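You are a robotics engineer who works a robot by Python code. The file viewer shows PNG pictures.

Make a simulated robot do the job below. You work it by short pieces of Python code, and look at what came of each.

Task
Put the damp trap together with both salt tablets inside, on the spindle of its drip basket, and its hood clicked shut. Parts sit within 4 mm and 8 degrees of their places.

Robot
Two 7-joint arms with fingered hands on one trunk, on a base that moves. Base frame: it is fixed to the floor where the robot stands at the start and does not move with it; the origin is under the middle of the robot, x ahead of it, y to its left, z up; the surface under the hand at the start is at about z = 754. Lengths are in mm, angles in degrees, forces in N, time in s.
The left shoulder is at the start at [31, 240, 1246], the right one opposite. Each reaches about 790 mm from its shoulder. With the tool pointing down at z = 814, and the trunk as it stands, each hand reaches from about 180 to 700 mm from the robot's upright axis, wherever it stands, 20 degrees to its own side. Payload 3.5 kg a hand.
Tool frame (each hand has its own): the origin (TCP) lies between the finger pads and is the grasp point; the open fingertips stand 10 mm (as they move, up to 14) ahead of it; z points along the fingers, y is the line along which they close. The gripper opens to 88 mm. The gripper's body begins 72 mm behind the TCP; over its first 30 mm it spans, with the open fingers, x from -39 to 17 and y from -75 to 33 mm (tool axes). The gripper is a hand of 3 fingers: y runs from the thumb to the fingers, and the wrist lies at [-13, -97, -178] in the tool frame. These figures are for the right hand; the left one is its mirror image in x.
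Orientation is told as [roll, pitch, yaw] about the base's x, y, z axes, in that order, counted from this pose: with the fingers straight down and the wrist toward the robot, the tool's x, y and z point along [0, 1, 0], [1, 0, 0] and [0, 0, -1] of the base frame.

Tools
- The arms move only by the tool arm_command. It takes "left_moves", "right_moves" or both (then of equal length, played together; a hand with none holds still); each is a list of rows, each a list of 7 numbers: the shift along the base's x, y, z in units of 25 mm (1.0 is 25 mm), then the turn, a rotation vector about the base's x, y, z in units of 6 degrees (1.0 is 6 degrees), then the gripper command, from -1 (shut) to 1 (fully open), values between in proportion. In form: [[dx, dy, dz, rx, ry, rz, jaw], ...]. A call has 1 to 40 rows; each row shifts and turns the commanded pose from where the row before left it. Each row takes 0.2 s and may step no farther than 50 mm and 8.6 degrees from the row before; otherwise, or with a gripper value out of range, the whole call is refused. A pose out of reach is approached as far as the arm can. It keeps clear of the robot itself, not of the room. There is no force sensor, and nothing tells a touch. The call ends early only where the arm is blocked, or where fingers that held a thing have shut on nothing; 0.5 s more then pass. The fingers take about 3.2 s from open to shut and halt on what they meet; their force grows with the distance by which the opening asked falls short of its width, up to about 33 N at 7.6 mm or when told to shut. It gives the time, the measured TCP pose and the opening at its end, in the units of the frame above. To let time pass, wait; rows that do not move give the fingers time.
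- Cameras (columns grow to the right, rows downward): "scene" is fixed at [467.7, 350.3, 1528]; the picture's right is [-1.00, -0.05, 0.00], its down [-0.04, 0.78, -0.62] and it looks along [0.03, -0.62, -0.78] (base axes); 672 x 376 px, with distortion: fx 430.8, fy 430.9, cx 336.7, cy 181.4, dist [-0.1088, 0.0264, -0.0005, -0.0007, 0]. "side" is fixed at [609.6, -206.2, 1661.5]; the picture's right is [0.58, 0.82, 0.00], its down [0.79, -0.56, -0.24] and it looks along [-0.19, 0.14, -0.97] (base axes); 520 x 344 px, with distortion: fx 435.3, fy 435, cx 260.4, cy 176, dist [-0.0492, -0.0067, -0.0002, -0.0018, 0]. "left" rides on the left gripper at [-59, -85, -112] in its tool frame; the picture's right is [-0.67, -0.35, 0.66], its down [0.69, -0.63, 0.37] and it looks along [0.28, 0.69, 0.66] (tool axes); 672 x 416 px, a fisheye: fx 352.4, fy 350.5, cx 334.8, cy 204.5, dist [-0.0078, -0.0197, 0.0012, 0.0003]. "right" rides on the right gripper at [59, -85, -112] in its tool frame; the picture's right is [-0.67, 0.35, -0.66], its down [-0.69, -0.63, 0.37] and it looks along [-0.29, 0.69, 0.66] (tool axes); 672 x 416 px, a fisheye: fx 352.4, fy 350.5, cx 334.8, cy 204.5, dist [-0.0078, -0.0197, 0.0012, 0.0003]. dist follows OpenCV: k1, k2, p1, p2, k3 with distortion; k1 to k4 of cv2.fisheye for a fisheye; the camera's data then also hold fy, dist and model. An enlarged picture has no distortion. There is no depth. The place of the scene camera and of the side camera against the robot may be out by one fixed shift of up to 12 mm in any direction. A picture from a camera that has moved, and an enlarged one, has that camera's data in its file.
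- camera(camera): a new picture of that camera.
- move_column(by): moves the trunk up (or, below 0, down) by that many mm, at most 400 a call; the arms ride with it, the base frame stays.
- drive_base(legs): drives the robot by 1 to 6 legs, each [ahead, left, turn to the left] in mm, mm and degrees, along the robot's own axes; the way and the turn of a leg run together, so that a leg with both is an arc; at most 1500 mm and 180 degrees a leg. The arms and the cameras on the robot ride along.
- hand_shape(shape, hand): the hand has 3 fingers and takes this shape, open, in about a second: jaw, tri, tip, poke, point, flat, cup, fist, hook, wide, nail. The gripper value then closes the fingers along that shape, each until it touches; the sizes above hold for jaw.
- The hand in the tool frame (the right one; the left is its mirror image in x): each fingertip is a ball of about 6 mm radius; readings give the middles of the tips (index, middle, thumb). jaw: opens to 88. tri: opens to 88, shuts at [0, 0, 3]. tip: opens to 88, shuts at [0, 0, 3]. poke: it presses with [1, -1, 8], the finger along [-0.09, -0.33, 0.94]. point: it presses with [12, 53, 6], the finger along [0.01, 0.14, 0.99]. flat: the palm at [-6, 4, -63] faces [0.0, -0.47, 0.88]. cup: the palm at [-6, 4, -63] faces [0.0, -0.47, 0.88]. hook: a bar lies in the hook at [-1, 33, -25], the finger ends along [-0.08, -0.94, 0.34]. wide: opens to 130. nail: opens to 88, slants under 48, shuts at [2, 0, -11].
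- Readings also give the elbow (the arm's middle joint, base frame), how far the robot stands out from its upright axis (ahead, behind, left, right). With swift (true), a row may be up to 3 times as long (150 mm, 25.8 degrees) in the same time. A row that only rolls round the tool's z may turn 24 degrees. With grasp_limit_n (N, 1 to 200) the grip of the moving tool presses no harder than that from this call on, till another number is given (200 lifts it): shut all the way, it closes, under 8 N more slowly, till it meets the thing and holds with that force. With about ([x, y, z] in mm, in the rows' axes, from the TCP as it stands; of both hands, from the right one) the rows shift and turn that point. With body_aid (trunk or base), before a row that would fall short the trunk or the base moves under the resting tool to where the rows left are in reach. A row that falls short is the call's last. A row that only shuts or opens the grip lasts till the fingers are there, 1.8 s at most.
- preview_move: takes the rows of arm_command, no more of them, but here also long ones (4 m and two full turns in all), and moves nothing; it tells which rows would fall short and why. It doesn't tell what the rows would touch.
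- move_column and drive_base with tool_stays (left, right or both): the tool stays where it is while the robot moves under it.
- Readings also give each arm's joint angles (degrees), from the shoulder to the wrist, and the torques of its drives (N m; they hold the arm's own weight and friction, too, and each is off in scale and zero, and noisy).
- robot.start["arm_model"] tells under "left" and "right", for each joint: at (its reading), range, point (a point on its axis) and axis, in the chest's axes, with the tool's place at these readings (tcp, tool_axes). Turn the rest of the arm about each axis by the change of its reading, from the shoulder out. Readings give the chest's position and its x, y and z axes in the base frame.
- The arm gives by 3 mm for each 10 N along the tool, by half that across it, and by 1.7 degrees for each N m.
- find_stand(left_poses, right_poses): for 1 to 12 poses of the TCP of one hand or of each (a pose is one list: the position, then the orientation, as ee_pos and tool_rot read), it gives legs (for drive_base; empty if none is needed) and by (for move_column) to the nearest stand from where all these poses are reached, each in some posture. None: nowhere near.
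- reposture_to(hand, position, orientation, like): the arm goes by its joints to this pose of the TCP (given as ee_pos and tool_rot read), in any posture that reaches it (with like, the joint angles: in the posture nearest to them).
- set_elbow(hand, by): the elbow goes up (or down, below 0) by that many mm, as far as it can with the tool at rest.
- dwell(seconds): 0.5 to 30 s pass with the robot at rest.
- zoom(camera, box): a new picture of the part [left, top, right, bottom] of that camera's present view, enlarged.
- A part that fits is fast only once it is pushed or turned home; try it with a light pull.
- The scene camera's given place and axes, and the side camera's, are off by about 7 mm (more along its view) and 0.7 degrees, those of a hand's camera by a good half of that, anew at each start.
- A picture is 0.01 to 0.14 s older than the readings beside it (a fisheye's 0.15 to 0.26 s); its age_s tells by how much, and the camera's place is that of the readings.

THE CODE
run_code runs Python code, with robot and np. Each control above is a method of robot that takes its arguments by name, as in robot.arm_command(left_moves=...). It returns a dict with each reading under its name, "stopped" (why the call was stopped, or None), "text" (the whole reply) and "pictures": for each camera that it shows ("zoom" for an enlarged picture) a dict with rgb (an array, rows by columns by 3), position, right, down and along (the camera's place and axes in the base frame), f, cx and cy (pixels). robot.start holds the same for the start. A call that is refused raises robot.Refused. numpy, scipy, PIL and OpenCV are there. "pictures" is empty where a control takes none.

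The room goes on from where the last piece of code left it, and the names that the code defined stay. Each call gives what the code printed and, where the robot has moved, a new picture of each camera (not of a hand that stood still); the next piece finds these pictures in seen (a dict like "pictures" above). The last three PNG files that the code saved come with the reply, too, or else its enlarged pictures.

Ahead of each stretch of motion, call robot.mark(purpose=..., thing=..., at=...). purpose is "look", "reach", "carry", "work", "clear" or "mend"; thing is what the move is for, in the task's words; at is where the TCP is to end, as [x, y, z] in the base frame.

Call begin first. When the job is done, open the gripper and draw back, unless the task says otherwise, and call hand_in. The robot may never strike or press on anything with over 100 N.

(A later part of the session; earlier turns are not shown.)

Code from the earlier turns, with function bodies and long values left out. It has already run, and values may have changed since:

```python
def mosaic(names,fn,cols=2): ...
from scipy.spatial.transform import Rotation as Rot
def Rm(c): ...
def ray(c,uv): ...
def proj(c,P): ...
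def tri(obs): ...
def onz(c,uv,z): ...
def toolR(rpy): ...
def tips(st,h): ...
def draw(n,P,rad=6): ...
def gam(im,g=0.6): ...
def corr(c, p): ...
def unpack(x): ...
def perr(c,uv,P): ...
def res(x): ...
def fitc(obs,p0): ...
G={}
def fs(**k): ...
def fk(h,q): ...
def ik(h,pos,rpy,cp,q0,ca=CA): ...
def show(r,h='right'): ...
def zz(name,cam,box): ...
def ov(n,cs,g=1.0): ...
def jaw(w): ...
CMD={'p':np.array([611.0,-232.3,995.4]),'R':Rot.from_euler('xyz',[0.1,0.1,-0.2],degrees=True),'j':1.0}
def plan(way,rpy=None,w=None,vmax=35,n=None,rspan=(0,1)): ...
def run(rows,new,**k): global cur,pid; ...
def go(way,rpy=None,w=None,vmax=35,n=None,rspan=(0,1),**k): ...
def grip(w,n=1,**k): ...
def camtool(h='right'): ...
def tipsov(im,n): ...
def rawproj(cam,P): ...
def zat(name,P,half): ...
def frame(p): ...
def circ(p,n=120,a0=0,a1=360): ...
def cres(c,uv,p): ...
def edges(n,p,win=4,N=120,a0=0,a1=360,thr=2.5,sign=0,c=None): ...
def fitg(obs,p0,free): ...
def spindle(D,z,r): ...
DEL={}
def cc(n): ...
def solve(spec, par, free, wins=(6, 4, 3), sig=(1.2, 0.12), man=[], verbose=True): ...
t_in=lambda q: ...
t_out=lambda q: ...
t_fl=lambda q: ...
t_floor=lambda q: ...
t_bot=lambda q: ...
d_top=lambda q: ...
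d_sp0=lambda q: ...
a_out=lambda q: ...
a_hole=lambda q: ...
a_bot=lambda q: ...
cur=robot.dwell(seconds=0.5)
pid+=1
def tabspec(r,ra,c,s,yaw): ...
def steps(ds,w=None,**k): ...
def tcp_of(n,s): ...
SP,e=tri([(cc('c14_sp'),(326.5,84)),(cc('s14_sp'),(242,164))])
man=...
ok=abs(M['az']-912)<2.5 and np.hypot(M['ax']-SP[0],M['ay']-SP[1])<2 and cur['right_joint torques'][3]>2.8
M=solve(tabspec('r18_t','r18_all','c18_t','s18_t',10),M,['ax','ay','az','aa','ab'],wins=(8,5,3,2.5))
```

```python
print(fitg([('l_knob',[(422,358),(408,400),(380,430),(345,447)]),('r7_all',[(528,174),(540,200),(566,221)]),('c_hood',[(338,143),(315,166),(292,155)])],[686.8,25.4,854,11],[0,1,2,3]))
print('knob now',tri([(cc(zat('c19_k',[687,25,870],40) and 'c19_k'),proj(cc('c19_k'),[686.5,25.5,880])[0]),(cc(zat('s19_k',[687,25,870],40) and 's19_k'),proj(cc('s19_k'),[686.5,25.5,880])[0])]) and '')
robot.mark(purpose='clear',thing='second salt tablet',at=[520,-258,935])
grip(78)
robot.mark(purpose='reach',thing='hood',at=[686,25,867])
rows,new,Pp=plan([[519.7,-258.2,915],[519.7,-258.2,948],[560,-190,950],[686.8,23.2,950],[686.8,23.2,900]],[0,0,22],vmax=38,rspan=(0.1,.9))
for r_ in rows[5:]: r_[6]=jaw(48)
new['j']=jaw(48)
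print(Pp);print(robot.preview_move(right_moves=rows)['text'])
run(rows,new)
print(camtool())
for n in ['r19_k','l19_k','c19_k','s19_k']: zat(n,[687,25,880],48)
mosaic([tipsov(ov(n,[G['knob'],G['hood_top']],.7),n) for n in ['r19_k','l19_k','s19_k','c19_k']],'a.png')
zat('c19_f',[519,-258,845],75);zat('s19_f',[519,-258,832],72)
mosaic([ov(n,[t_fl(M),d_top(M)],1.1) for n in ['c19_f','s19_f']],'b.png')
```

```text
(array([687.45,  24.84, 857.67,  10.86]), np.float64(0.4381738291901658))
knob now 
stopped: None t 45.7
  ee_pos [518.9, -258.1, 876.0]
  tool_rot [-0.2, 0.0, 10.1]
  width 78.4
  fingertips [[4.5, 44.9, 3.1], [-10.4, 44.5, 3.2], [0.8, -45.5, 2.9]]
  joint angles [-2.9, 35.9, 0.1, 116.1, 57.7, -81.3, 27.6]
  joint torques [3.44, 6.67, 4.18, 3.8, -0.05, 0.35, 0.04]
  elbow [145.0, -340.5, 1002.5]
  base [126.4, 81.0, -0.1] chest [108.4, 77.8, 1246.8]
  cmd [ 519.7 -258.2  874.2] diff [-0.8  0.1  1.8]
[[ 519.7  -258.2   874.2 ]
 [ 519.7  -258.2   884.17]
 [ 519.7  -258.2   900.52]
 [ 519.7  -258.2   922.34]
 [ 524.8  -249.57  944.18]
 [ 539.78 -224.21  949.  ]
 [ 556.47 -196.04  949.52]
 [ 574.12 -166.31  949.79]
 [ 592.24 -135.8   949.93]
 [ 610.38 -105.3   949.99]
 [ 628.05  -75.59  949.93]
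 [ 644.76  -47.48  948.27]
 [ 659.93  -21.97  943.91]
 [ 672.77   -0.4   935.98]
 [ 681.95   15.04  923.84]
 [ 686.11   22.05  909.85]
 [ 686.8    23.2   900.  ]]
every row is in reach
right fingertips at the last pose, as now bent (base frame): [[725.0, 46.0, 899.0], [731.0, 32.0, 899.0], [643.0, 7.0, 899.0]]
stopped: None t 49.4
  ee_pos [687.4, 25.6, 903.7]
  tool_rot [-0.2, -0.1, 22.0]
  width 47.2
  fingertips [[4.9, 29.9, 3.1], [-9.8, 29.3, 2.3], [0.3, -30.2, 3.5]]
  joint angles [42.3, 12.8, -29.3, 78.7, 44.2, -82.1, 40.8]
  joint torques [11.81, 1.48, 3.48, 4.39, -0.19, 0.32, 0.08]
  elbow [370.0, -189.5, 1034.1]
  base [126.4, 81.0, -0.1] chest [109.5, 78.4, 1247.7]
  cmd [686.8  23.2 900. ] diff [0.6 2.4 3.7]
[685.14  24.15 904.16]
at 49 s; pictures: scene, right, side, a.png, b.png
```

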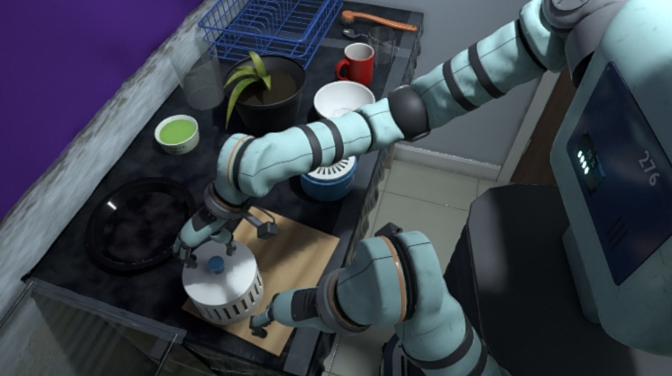

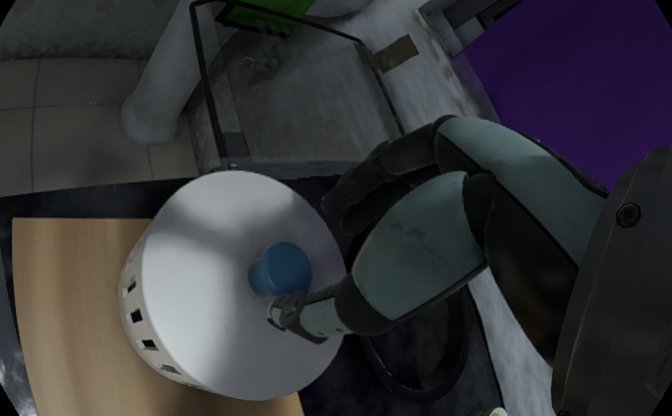

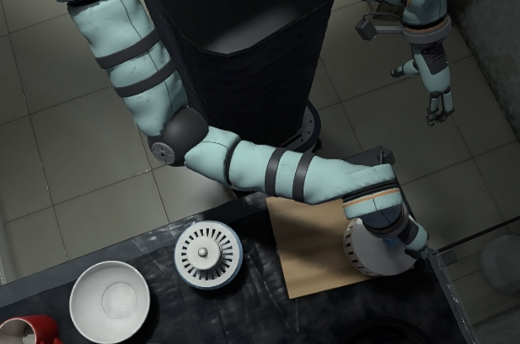

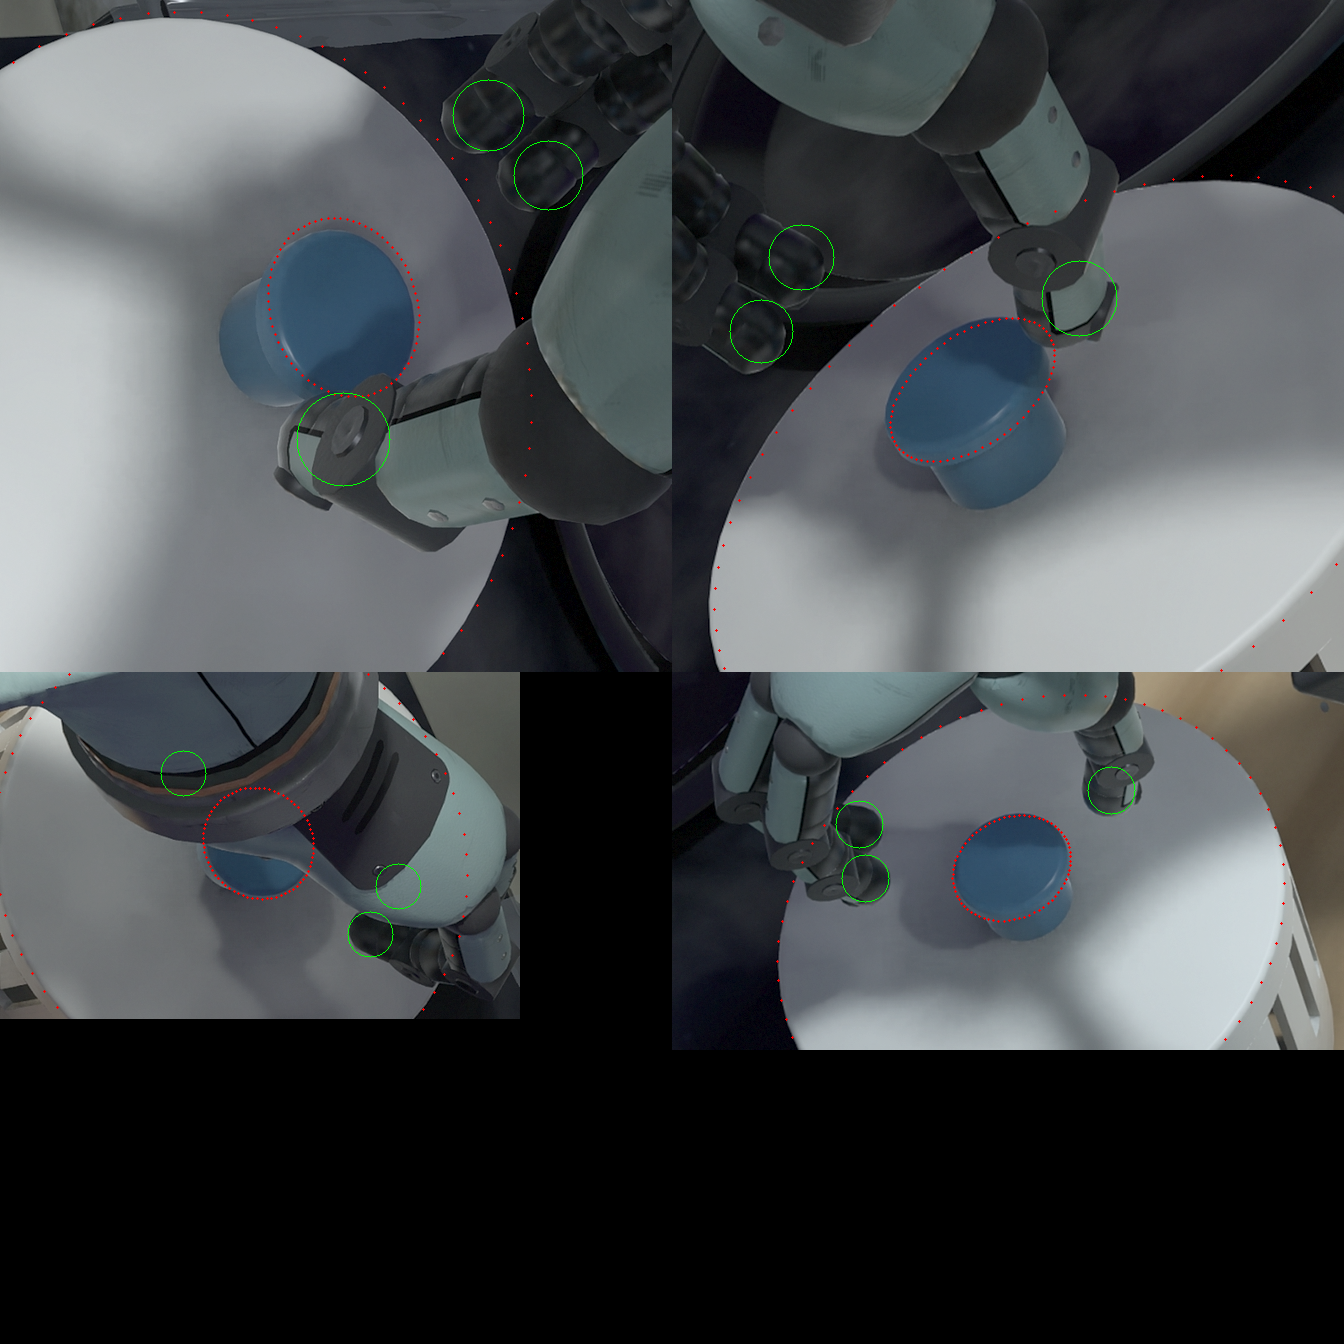

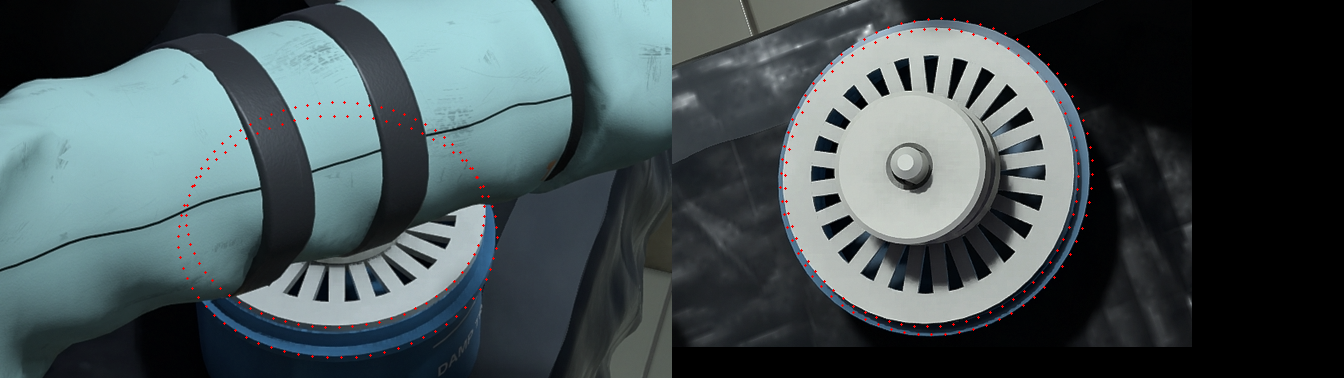

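```python
zz('r19_h','right',[105,160,360,410]);zat('l19_h',[687,25,820],95);zat('c19_h',[687,25,815],90)
M.update(hx=686.8,hy=25.3,hz=852.5,hR=64.3,ha=0,hb=0,kz=25.6,kr=14.4,sz=3,sr=11,hH=90.3,hRb=64.6)
h_top=lambda q:np.array([q['hx'],q['hy'],q['hz'],q['hR'],q['ha'],q['hb']])
h_knob=lambda q:spindle(h_top(q),q['kz'],q['kr'])
h_stem=lambda q:spindle(h_top(q),q['sz'],q['sr'])
h_bot=lambda q:spindle(h_top(q),-q['hH'],q['hRb'])
man=[('r19_k',h_stem,[(219,335),(232,297),(240,385),(280,406)]),('l19_k',h_stem,[(394,435),(368,485),(310,509),(280,497)]),('c19_k',h_stem,[(350,268),(385,252),(400,225),(320,255)]),
('r19_k',h_knob,[(330,230),(385,255),(415,325)]),('l19_k',h_knob,[(213,415),(260,342),(340,317)]),('c19_k',h_knob,[(282,200),(345,141),(398,185)]),
('r19_k',h_top,[(170,18),(400,110),(510,300),(480,590),(0,68)]),('l19_k',h_top,[(37,600),(130,390),(270,268),(540,180)]),('c19_k',h_top,[(106,290),(170,135),(480,33),(612,200)])]
M=solve([],M,['hx','hy','hz','sz','sr','kz','kr'],wins=(0,),man=man)
spec=[('r19_h',h_top,dict(a0=-120,a1=100)),('l19_h',h_top,dict(a0=-110,a1=70)),('c19_h',h_top,dict(a0=-140,a1=30)),('l19_h',h_bot,dict(a0=95,a1=230)),('c19_h',h_bot,dict(a0=45,a1=200)),('r19_h',h_bot,dict(a0=135,a1=205,N=40))]
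M=solve(spec,M,['hx','hy','hz','hR','hH','hRb'],wins=(5,3,2.5))
T={'thumb':[('r19_k',(332,442)),('l19_k',(378,310)),('c19_k',(437,119))],'index':[('r19_k',(482,117)),('l19_k',(83,337)),('c19_k',(193,209))],'middle':[('r19_k',(538,175)),('l19_k',(120,268)),('c19_k',(187,155)),('s19_k',(373,262))],'knob':[('r19_k',(342,312)),('l19_k',(295,382)),('c19_k',(340,187))]}
Rt=toolR(cur['right_tool_rot'])
for k,o in T.items():
    p,e=tri([(cc(n),u) for n,u in o]);print(k,p,np.array(e),Rt.T@(p-CMD['p']))
mosaic([ov(n,[f(M) for f in (h_top,h_knob,h_stem,h_bot)],.7) for n in ['r19_h','l19_h','c19_h','r7_all']],'a.png')
```

```text
{'hx': 687.0, 'hy': 24.33, 'hz': 851.12, 'sz': 5.97, 'sr': 10.94, 'kz': 26.5, 'kr': 14.15}
{('l', 22): array([ 1.07, -0.01, -0.41, -0.01,  0.17,  0.01]), ('r', 22): array([ 1.05, -0.38,  1.39, -0.06,  0.01, -0.07])}
[('r19_k', 4, 0.17), ('l19_k', 4, 0.05), ('c19_k', 4, 0.09), ('r19_k', 3, 0.23), ('l19_k', 3, 0.05), ('c19_k', 3, 0.12), ('r19_k', 5, 0.24), ('l19_k', 4, 0.13), ('c19_k', 4, 0.25)]
{'hx': 687.29, 'hy': 24.64, 'hz': 851.34, 'hR': 64.08, 'hH': 92.03, 'hRb': 64.41}
{('l', 22): array([-0.23, -0.24, -0.42, -0.07,  0.33,  0.03]), ('r', 22): array([ 1.1 , -0.8 ,  2.3 , -0.07,  0.02, -0.11])}
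[('r19_h', 102, 0.06), ('l19_h', 112, 0.07), ('c19_h', 96, 0.11), ('l19_h', 105, 0.07), ('c19_h', 117, 0.01), ('r19_h', 38, 0.06)]
thumb [659.2  16.2 901.5] [0.7 1.2 0.5] [  3.84 -28.21  -1.56]
index [713.7  41.4 899.5] [0.7 0.6 0.2] [ 6.8  31.76  0.53]
middle [718.6  28.2 900.4] [0.4 0.7 0.5 0.4] [-7.28 31.36 -0.32]
knob [686.2  24.4 879. ] [0.8 0.7 0.5] [ 1.41 -0.14 20.99]
at 49 s; pictures: a.png
```

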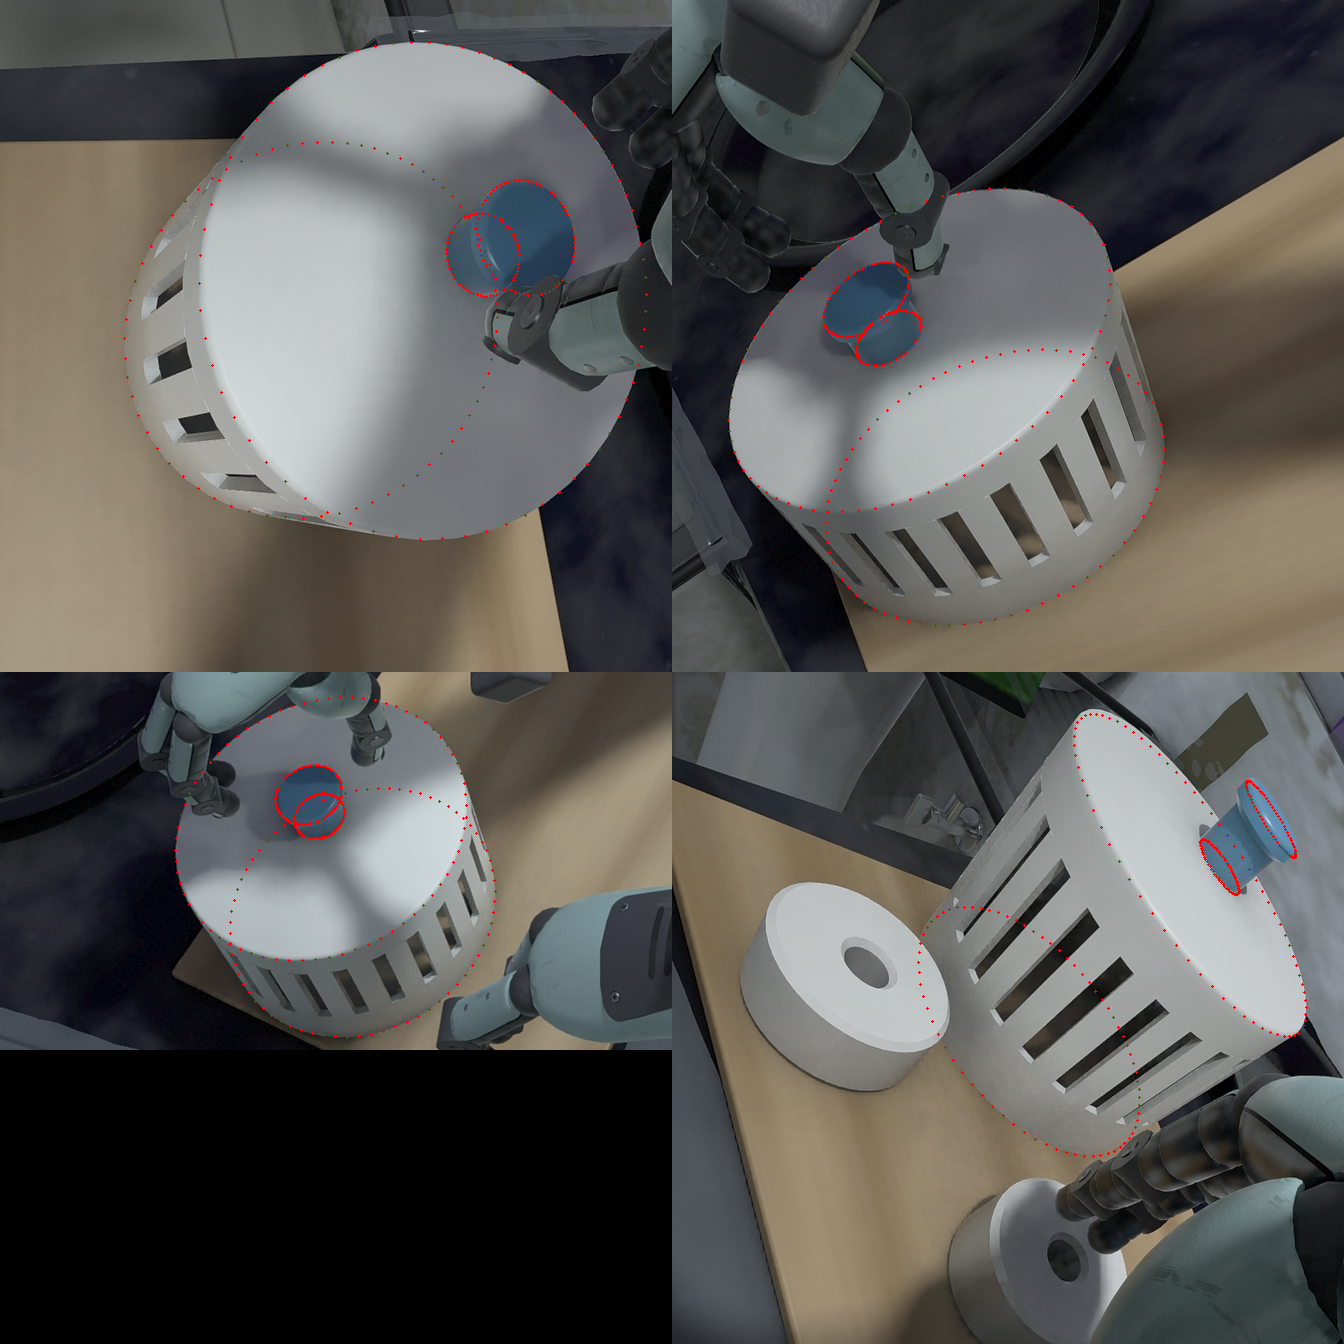

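```python
rows,new,Pp=plan([CMD['p']+[-0.6,-0.2,-34.3]],w=44,vmax=13)
rows.append([0,0,0,0,0,0,-1]);new['j']=-1
run(rows,new,grasp_limit_n=18)
for n in ['r20_k','l20_k','c20_k','s20_k']: zat(n,[687,25,868],40)
mosaic([tipsov(ov(n,[f(M) for f in (h_top,h_knob,h_stem)],.7),n) for n in ['r20_k','l20_k','s20_k','c20_k']],'a.png')
```

```text
stopped: None t 52.9
  ee_pos [685.0, 27.5, 868.9]
  tool_rot [-0.2, -0.1, 22.0]
  width 11.7
  fingertips [[5.1, 13.7, 3.4], [-9.3, 14.8, 4.1], [0.1, -13.1, 2.9]]
  joint angles [41.0, 12.1, -31.1, 74.2, 40.9, -75.0, 38.2]
  joint torques [9.46, 2.2, 2.68, 2.69, -0.23, 0.15, 0.02]
  elbow [362.4, -183.1, 1027.1]
  base [126.4, 81.0, -0.1] chest [109.2, 78.4, 1246.6]
  cmd [686.2  23.  865.7] diff [-1.2  4.5  3.2]
at 53 s; pictures: scene, right, side, a.png
```

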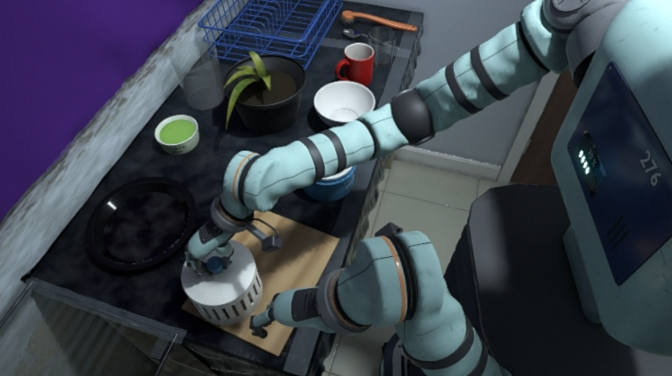

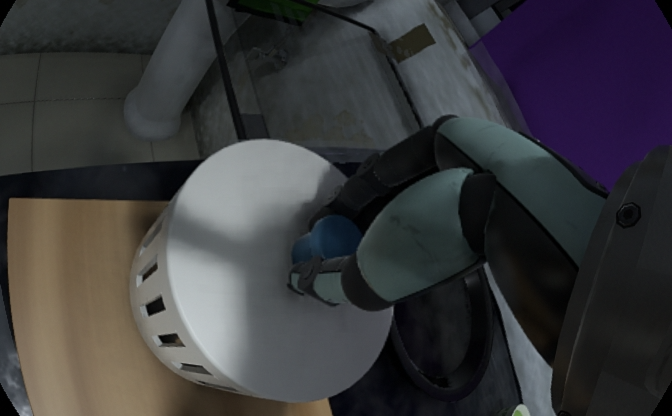

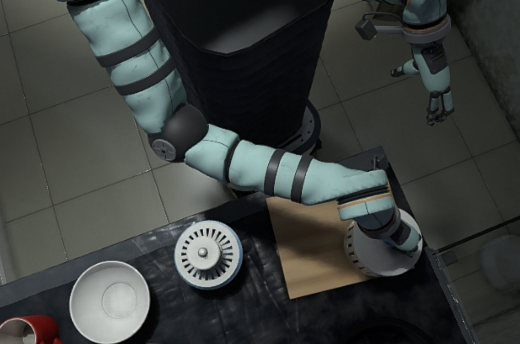

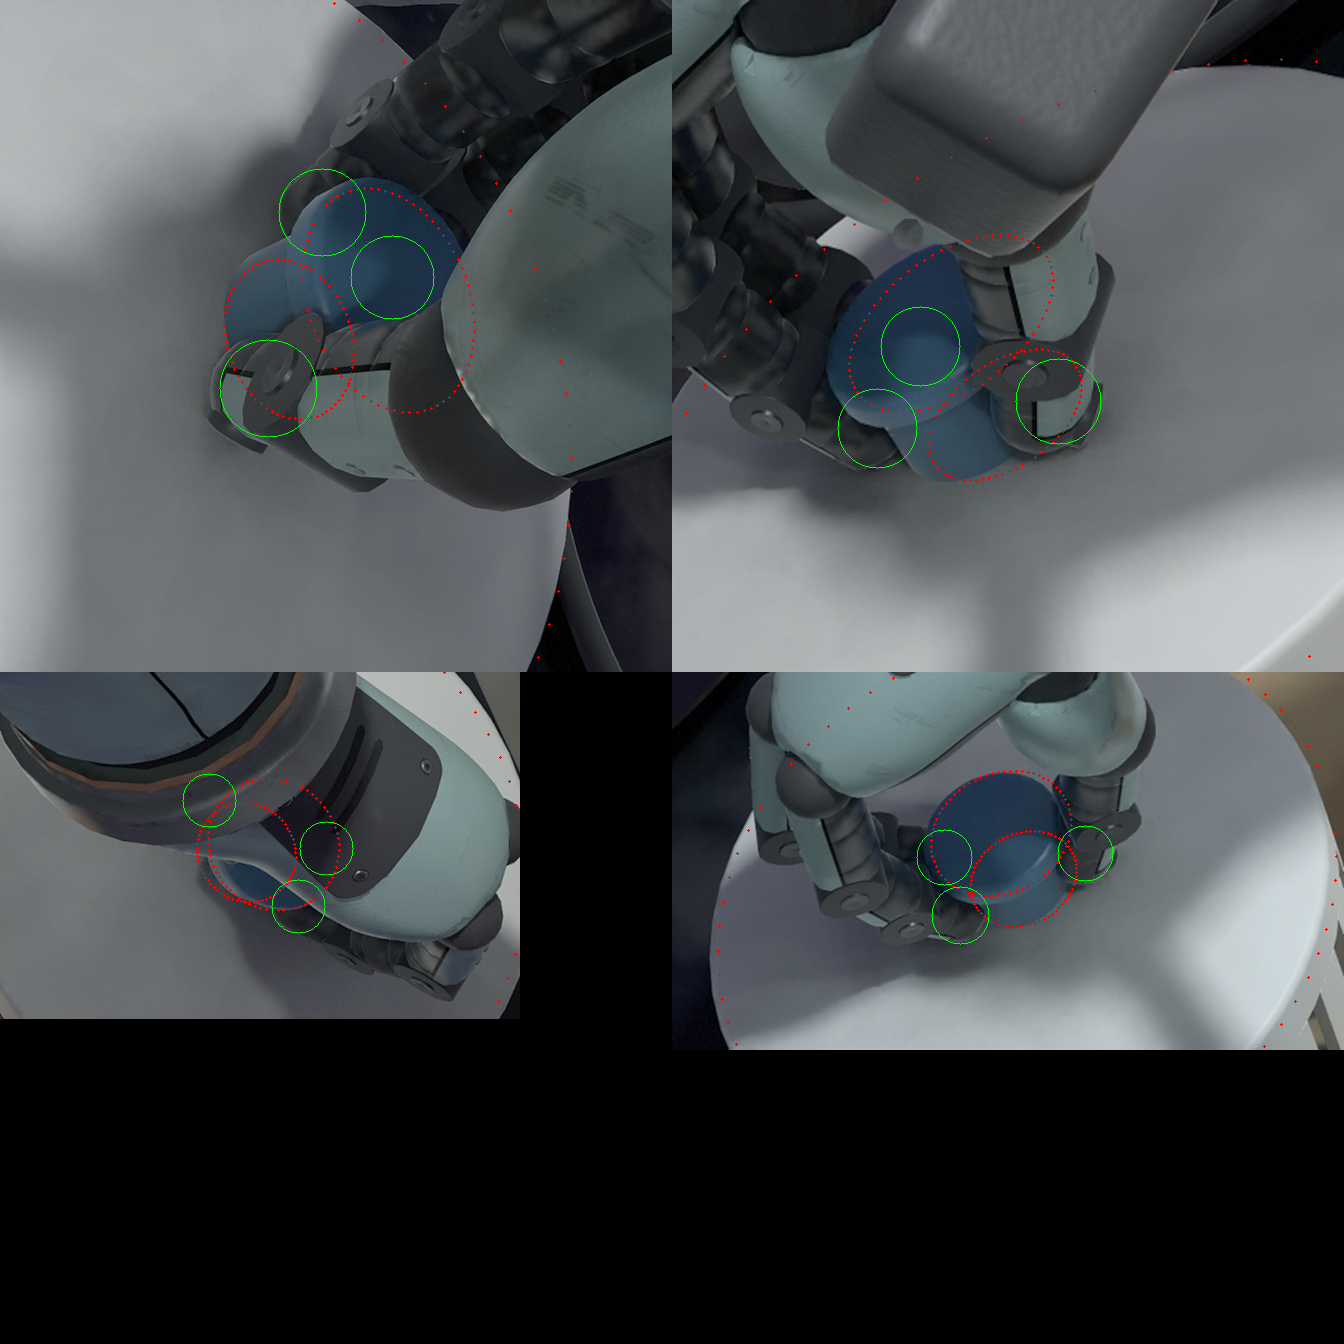

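```python
robot.mark(purpose='carry',thing='hood',at=[518,-258,928])
go([CMD['p']+[0,0,40]],vmax=19)
def hoodfit(tag,guess,left=False,yaw=22,wins=(14,8,5,3,2.5),extra=[],free=[]):
    M.update(hx=guess[0],hy=guess[1],hz=guess[2])
    r='r%s_h'%tag;c='c%s_h'%tag;s='s%s_h'%tag;l='l%s_h'%tag
    zz(r,'right',[100,120,410,416]);zat(c,np.array(guess)-[0,0,45],100);zat(s,np.array(guess)-[0,0,30],85)
    spec=[(r,h_top,dict(a0=yaw-25,a1=yaw+78,N=50)),(r,h_top,dict(a0=yaw-142,a1=yaw-80,N=40)),(c,h_top,dict(a0=-40,a1=15,N=30)),(c,h_top,dict(a0=170,a1=220,N=30)),(c,h_bot,dict(a0=30,a1=170)),(r,h_bot,dict(a0=yaw+110,a1=yaw+183,N=50)),(s,h_top,dict(a0=-110,a1=20,N=50))]
    ns=[r,c,s]
    if left:
        zat(l,np.array(guess)-[0,0,35],95);spec+=[(l,h_top,dict(a0=-10,a1=70,N=50)),(l,h_bot,dict(a0=95,a1=230))];ns.append(l)
    M.update(solve(spec+extra,M,['hx','hy','hz','ha','hb']+free,wins=wins))
    print('bottom',h_bot(M))
    mosaic([ov(n,[f(M) for f in (h_top,h_knob,h_stem,h_bot,t_fl,t_bot)],.8) for n in ns],'a.png')
hoodfit('21',[688.5,26.5,890],left=True)
```

```text
stopped: None t 54.0
  ee_pos [686.5, 23.4, 907.6]
  tool_rot [-0.3, -0.1, 22.0]
  width 12.2
  fingertips [[6.9, 13.7, 3.0], [-9.0, 14.5, 3.1], [0.4, -11.9, 2.6]]
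  joint angles [42.1, 13.0, -28.7, 79.8, 44.6, -83.3, 40.9]
  joint torques [12.81, 1.7, 3.68, 4.0, -0.11, 0.34, 0.04]
  elbow [368.6, -189.6, 1035.4]
  base [126.4, 81.1, -0.1] chest [111.4, 79.1, 1246.7]
  cmd [686.2  23.  905.7] diff [0.3 0.4 1.9]
{'hx': 689.03, 'hy': 23.13, 'hz': 892.18, 'ha': -1.3, 'hb': -0.59}
{('l', 24): array([ 0.24,  1.96, -3.43,  0.06,  0.02, -0.49]), ('r', 24): array([-0.61, -1.39, -0.46,  0.09,  0.31, -0.  ])}
[('r21_h', 39, 0.08), ('r21_h', 40, 0.03), ('c21_h', 18, 0.0), ('c21_h', 26, 0.49), ('c21_h', 119, 0.01), ('r21_h', 50, 0.06), ('s21_h', 49, 0.21), ('l21_h', 37, 0.03), ('l21_h', 120, 0.07)]
bottom [689.99  21.04 800.18  64.41  -1.3   -0.59]
at 54 s; pictures: scene, right, side, a.png
```

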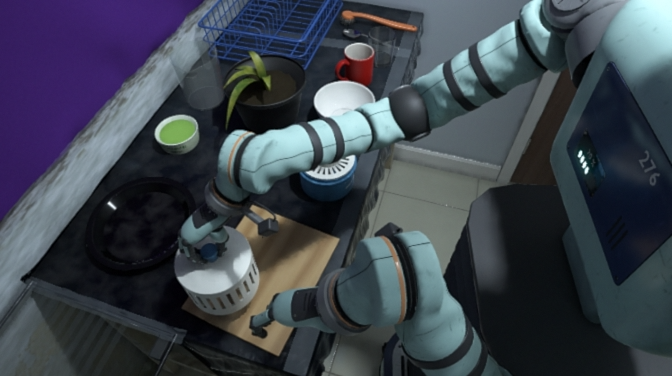

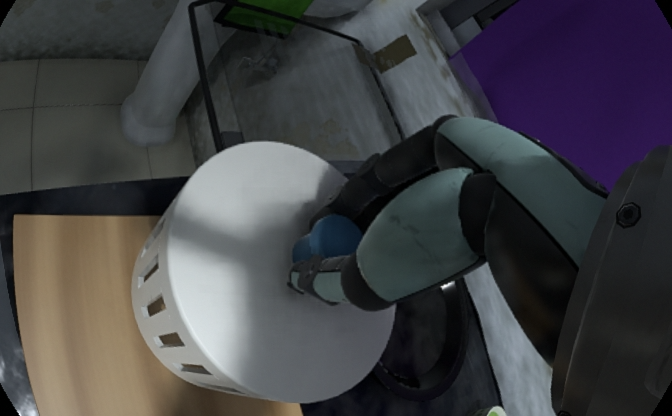

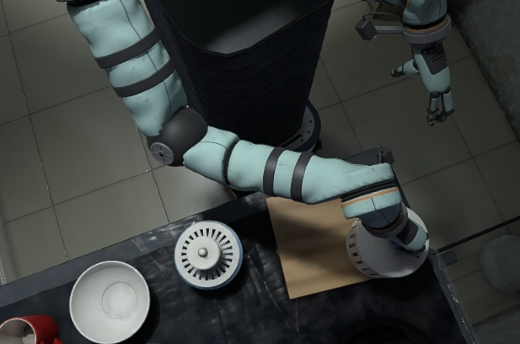

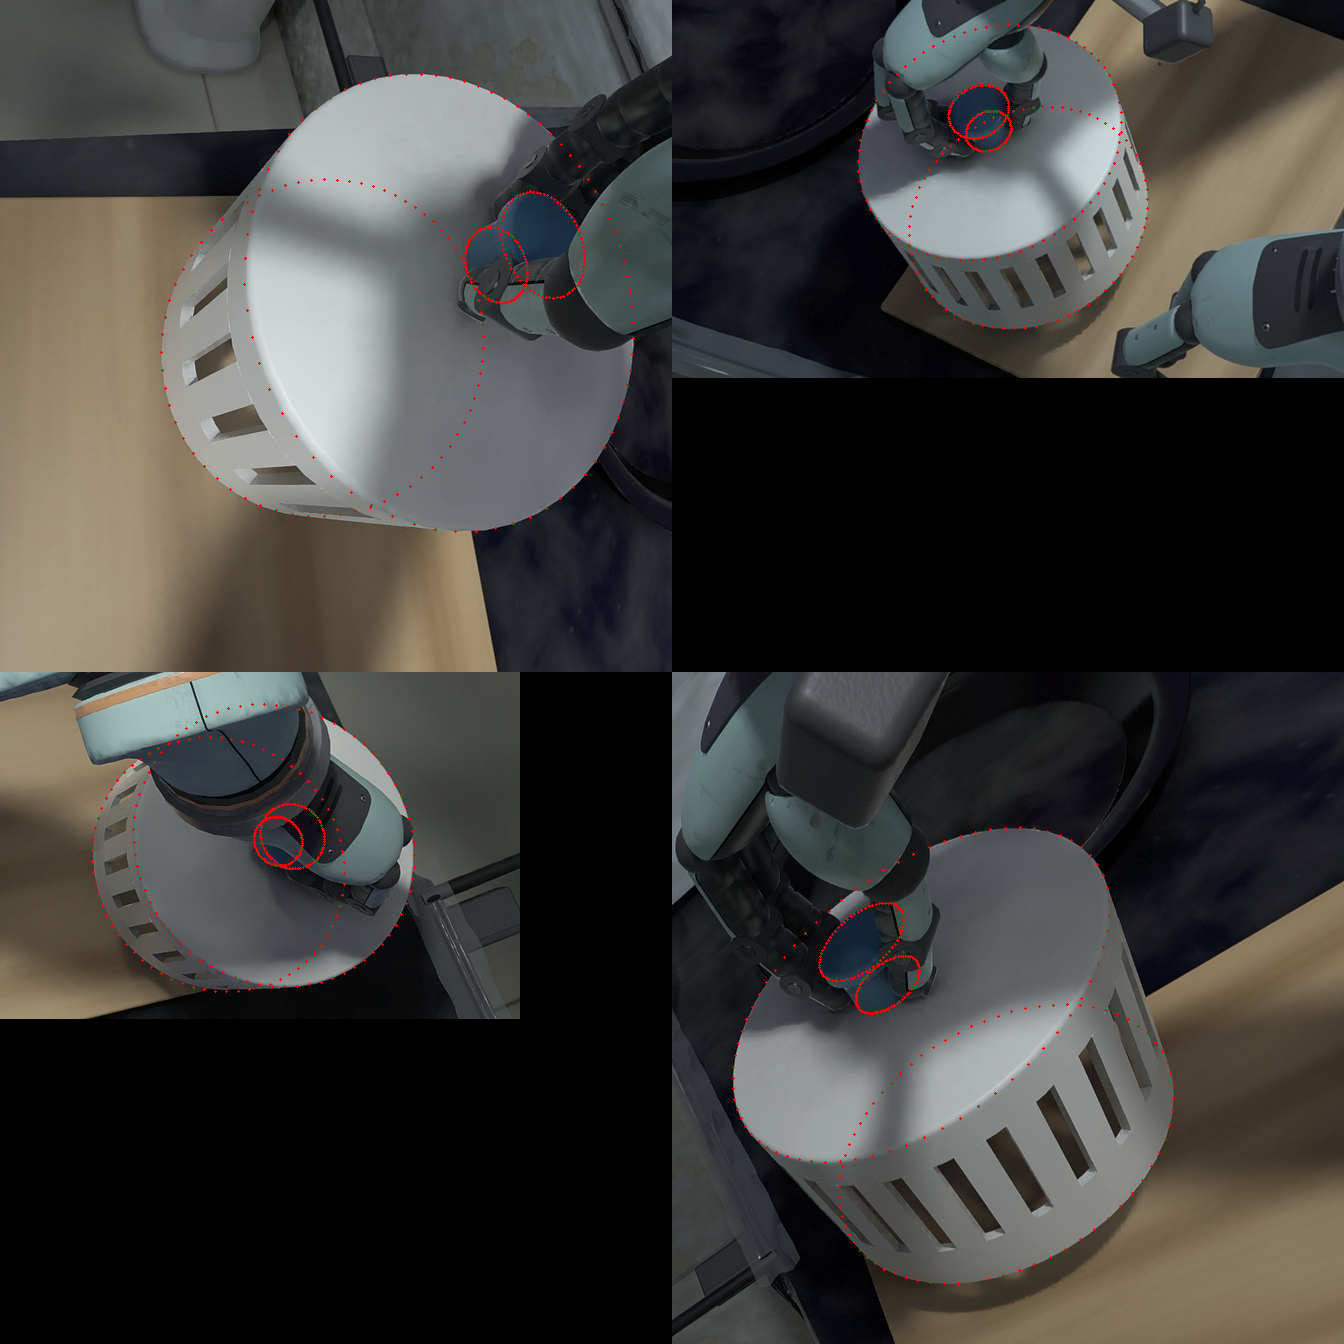

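```python
Q=Rot.from_rotvec(np.radians([1.2,0.55,0]))
off=Q.apply(h_bot(M)[:3]-CMD['p']);rpy=(Q*CMD['R']).as_euler('xyz',degrees=True)
tgt=np.array([518.4,-258.9,842])-off;print(off,rpy,tgt)
rows,new,Pp=plan([[680,12,990],[610,-105,1036],[tgt[0],tgt[1],1042],[tgt[0],tgt[1],995],tgt],rpy,vmax=32)
print(np.c_[Pp,np.hypot(*(Pp[:,:2]-tgt[:2]).T),Pp[:,2]-105.5]);print(robot.preview_move(right_moves=rows)['text'])
ds=np.hypot(*(Pp[:,:2]-tgt[:2]).T);assert (Pp[(ds>45)&(ds<110),2]-105.5>917).all()
run(rows,new)
M.update(ha=0,hb=0)
hoodfit('22',[518.4,-258.9,934],extra=[('r22_h',t_bot,dict(a0=130,a1=215,N=50)),('c22_h',t_fl,dict(a0=20,a1=160,N=40))])
```

```text
[   2.77    0.25 -105.57] [ 1.32  0.06 22.  ] [ 515.63 -259.15  947.57]
[[ 686.2    23.    905.7   329.71  800.2 ]
 [ 685.55   21.85  913.55  328.38  808.05]
 [ 684.23   19.56  925.59  325.74  820.09]
 [ 681.85   15.46  941.11  321.01  835.61]
 [ 677.83    8.63  959.1   313.07  853.6 ]
 [ 671.48   -2.11  977.99  300.61  872.49]
 [ 662.24  -17.63  995.46  282.54  889.96]
 [ 650.19  -37.82 1009.12  259.03  903.62]
 [ 636.15  -61.26 1018.39  231.71  912.89]
 [ 621.15  -86.18 1025.76  202.62  920.26]
 [ 605.53 -111.99 1031.44  172.45  925.94]
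 [ 589.6  -138.2  1035.49  141.78  929.99]
 [ 573.67 -164.32 1038.03  111.18  932.53]
 [ 558.02 -189.91 1039.24   81.2   933.74]
 [ 542.95 -214.52 1038.92   52.34  933.42]
 [ 528.82 -237.61 1035.94   25.26  930.44]
 [ 517.02 -256.87 1025.8     2.68  920.3 ]
 [ 515.63 -259.15 1003.77    0.    898.27]
 [ 515.63 -259.15  984.1     0.    878.6 ]
 [ 515.63 -259.15  967.86    0.    862.36]
 [ 515.63 -259.15  955.53    0.    850.03]
 [ 515.63 -259.15  947.57    0.    842.07]]
every row is in reach
right fingertips at the last pose, as now bent (base frame): [[524.0, -246.0, 946.0], [532.0, -260.0, 946.0], [503.0, -262.0, 946.0]]
stopped: None t 58.7
  ee_pos [515.2, -261.2, 948.8]
  tool_rot [1.2, 0.1, 21.9]
  width 11.9
  fingertips [[5.7, 14.3, 3.2], [-8.9, 14.5, 3.0], [1.0, -12.4, 2.5]]
  joint angles [3.5, 29.0, 15.0, 121.0, 80.3, -108.2, 21.1]
  joint torques [4.62, 6.45, 3.43, 3.89, 0.07, 0.34, 0.09]
  elbow [180.5, -313.2, 987.9]
  base [126.4, 81.0, -0.1] chest [107.9, 76.9, 1246.6]
  cmd [ 515.63 -259.15  947.57] diff [-0.43 -2.05  1.23]
{'hx': 515.95, 'hy': -260.32, 'hz': 932.62, 'ha': 0.82, 'hb': 0.1}
{('r', 25): array([11.44,  0.2 ,  2.1 , -0.06, -2.75, -0.04])}
[('r22_h', 41, 0.29), ('r22_h', 40, 0.2), ('c22_h', 30, 0.43), ('c22_h', 29, 1.06), ('c22_h', 116, 0.12), ('r22_h', 1, 0.04), ('s22_h', 49, 0.21), ('r22_h', 27, 0.32), ('c22_h', 35, 0.81)]
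bottom [ 515.79 -259.    840.6    64.41    0.82    0.1 ]
at 59 s; pictures: scene, right, side, a.png
```

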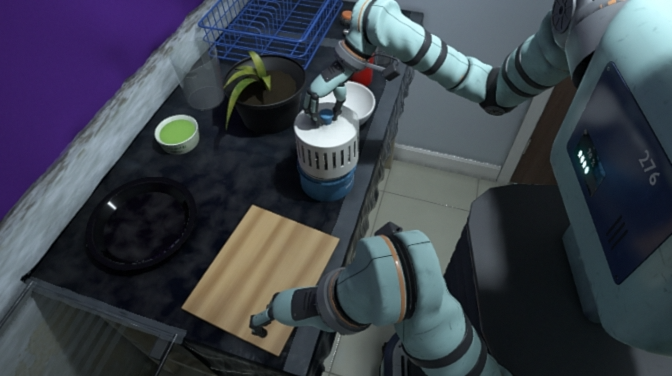

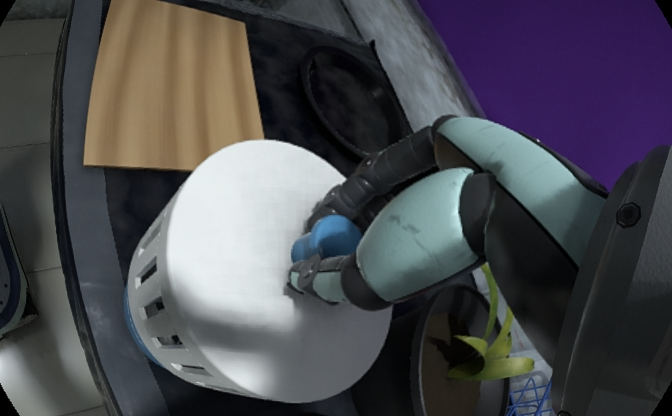

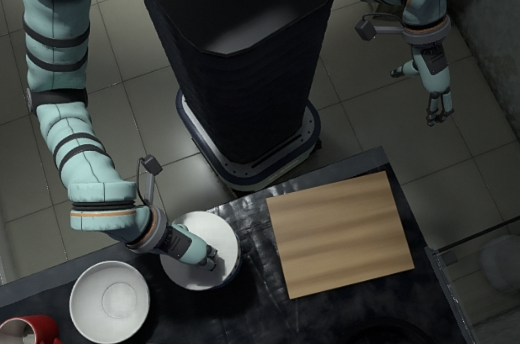

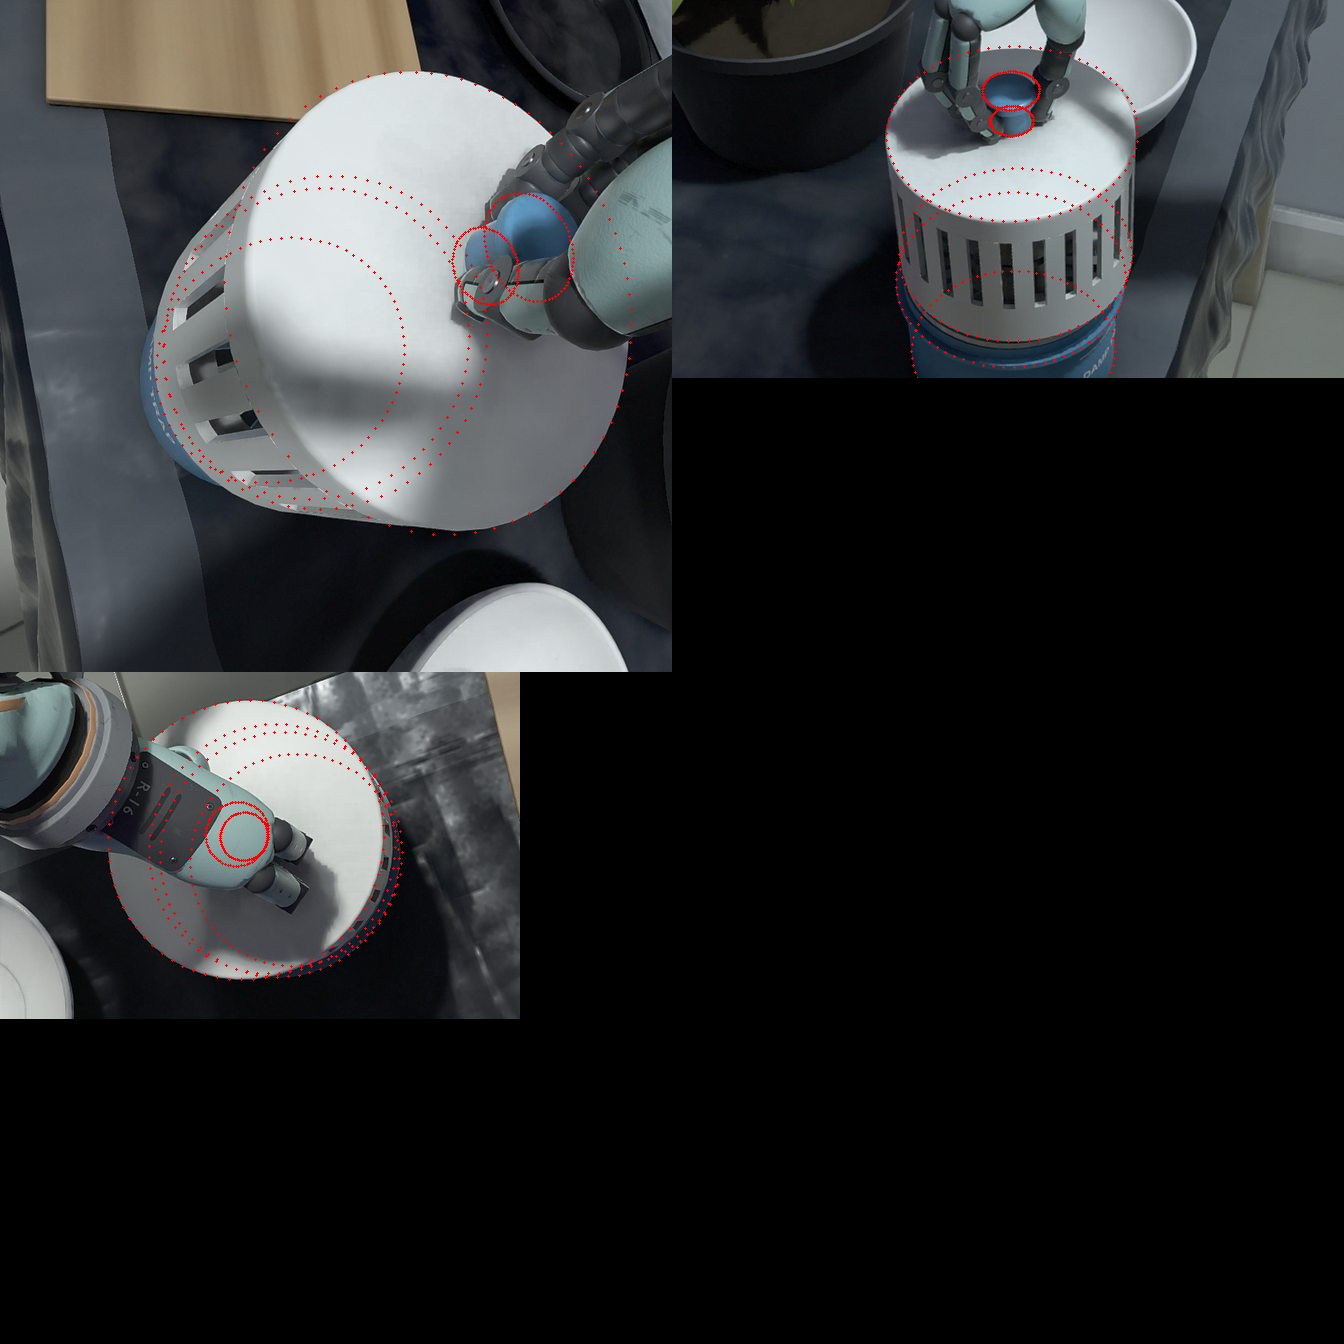

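```python
DEL[('r',pid)]=np.zeros(6)
hoodfit('22',[516,-260.3,932.6],wins=(8,5,3,2.5))
zat('c22_g',[519,-235,835],62)
spec_extra=[('r22_h',t_bot,dict(a0=140,a1=205,N=50)),('c22_g',h_bot,dict(a0=10,a1=170))]
hoodfit('22',[M['hx'],M['hy'],M['hz']],wins=(4,3,2.5),extra=spec_extra)
# basket and tub from the last clear side view
Mq=solve([('s19_f',d_top,{})],M,['dx','dy'],wins=(5,3,2));Mq=solve([('s19_f',t_fl,{})],Mq,['tx','ty'],wins=(4,3,2))
mosaic([ov('c22_g',[h_bot(M),t_fl(M),d_top(Mq)],.7)],'b.png',1)
```

```text
{'hx': 515.82, 'hy': -260.31, 'hz': 932.61, 'ha': 0.81, 'hb': -0.08}
{('r', 25): array([-3.32,  0.55, -0.88, -0.03,  1.69, -0.04])}
[('r22_h', 41, 0.07), ('r22_h', 40, 0.05), ('c22_h', 30, 0.52), ('c22_h', 25, 1.07), ('c22_h', 117, 0.12), ('r22_h', 50, 0.06), ('s22_h', 48, 0.1)]
bottom [ 515.95 -259.01  840.58   64.41    0.81   -0.08]
{'hx': 516.56, 'hy': -260.12, 'hz': 931.96, 'ha': -0.09, 'hb': 0.71}
{('r', 25): array([-1.46,  0.16,  0.3 ,  0.02,  0.74, -1.66])}
[('r22_h', 41, 0.09), ('r22_h', 40, 0.03), ('c22_h', 30, 0.24), ('c22_h', 29, 0.61), ('c22_h', 116, 0.13), ('r22_h', 50, 0.04), ('s22_h', 46, 0.4), ('r22_h', 13, 0.34), ('c22_g', 117, 0.08)]
bottom [ 515.42 -260.27  839.93   64.41   -0.09    0.71]
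{'dx': 517.41, 'dy': -260.14}
{}
[('s19_f', 109, 0.21)]
{'tx': 518.4, 'ty': -259.24}
{}
[('s19_f', 120, 0.0)]
at 59 s; pictures: a.png, b.png
```

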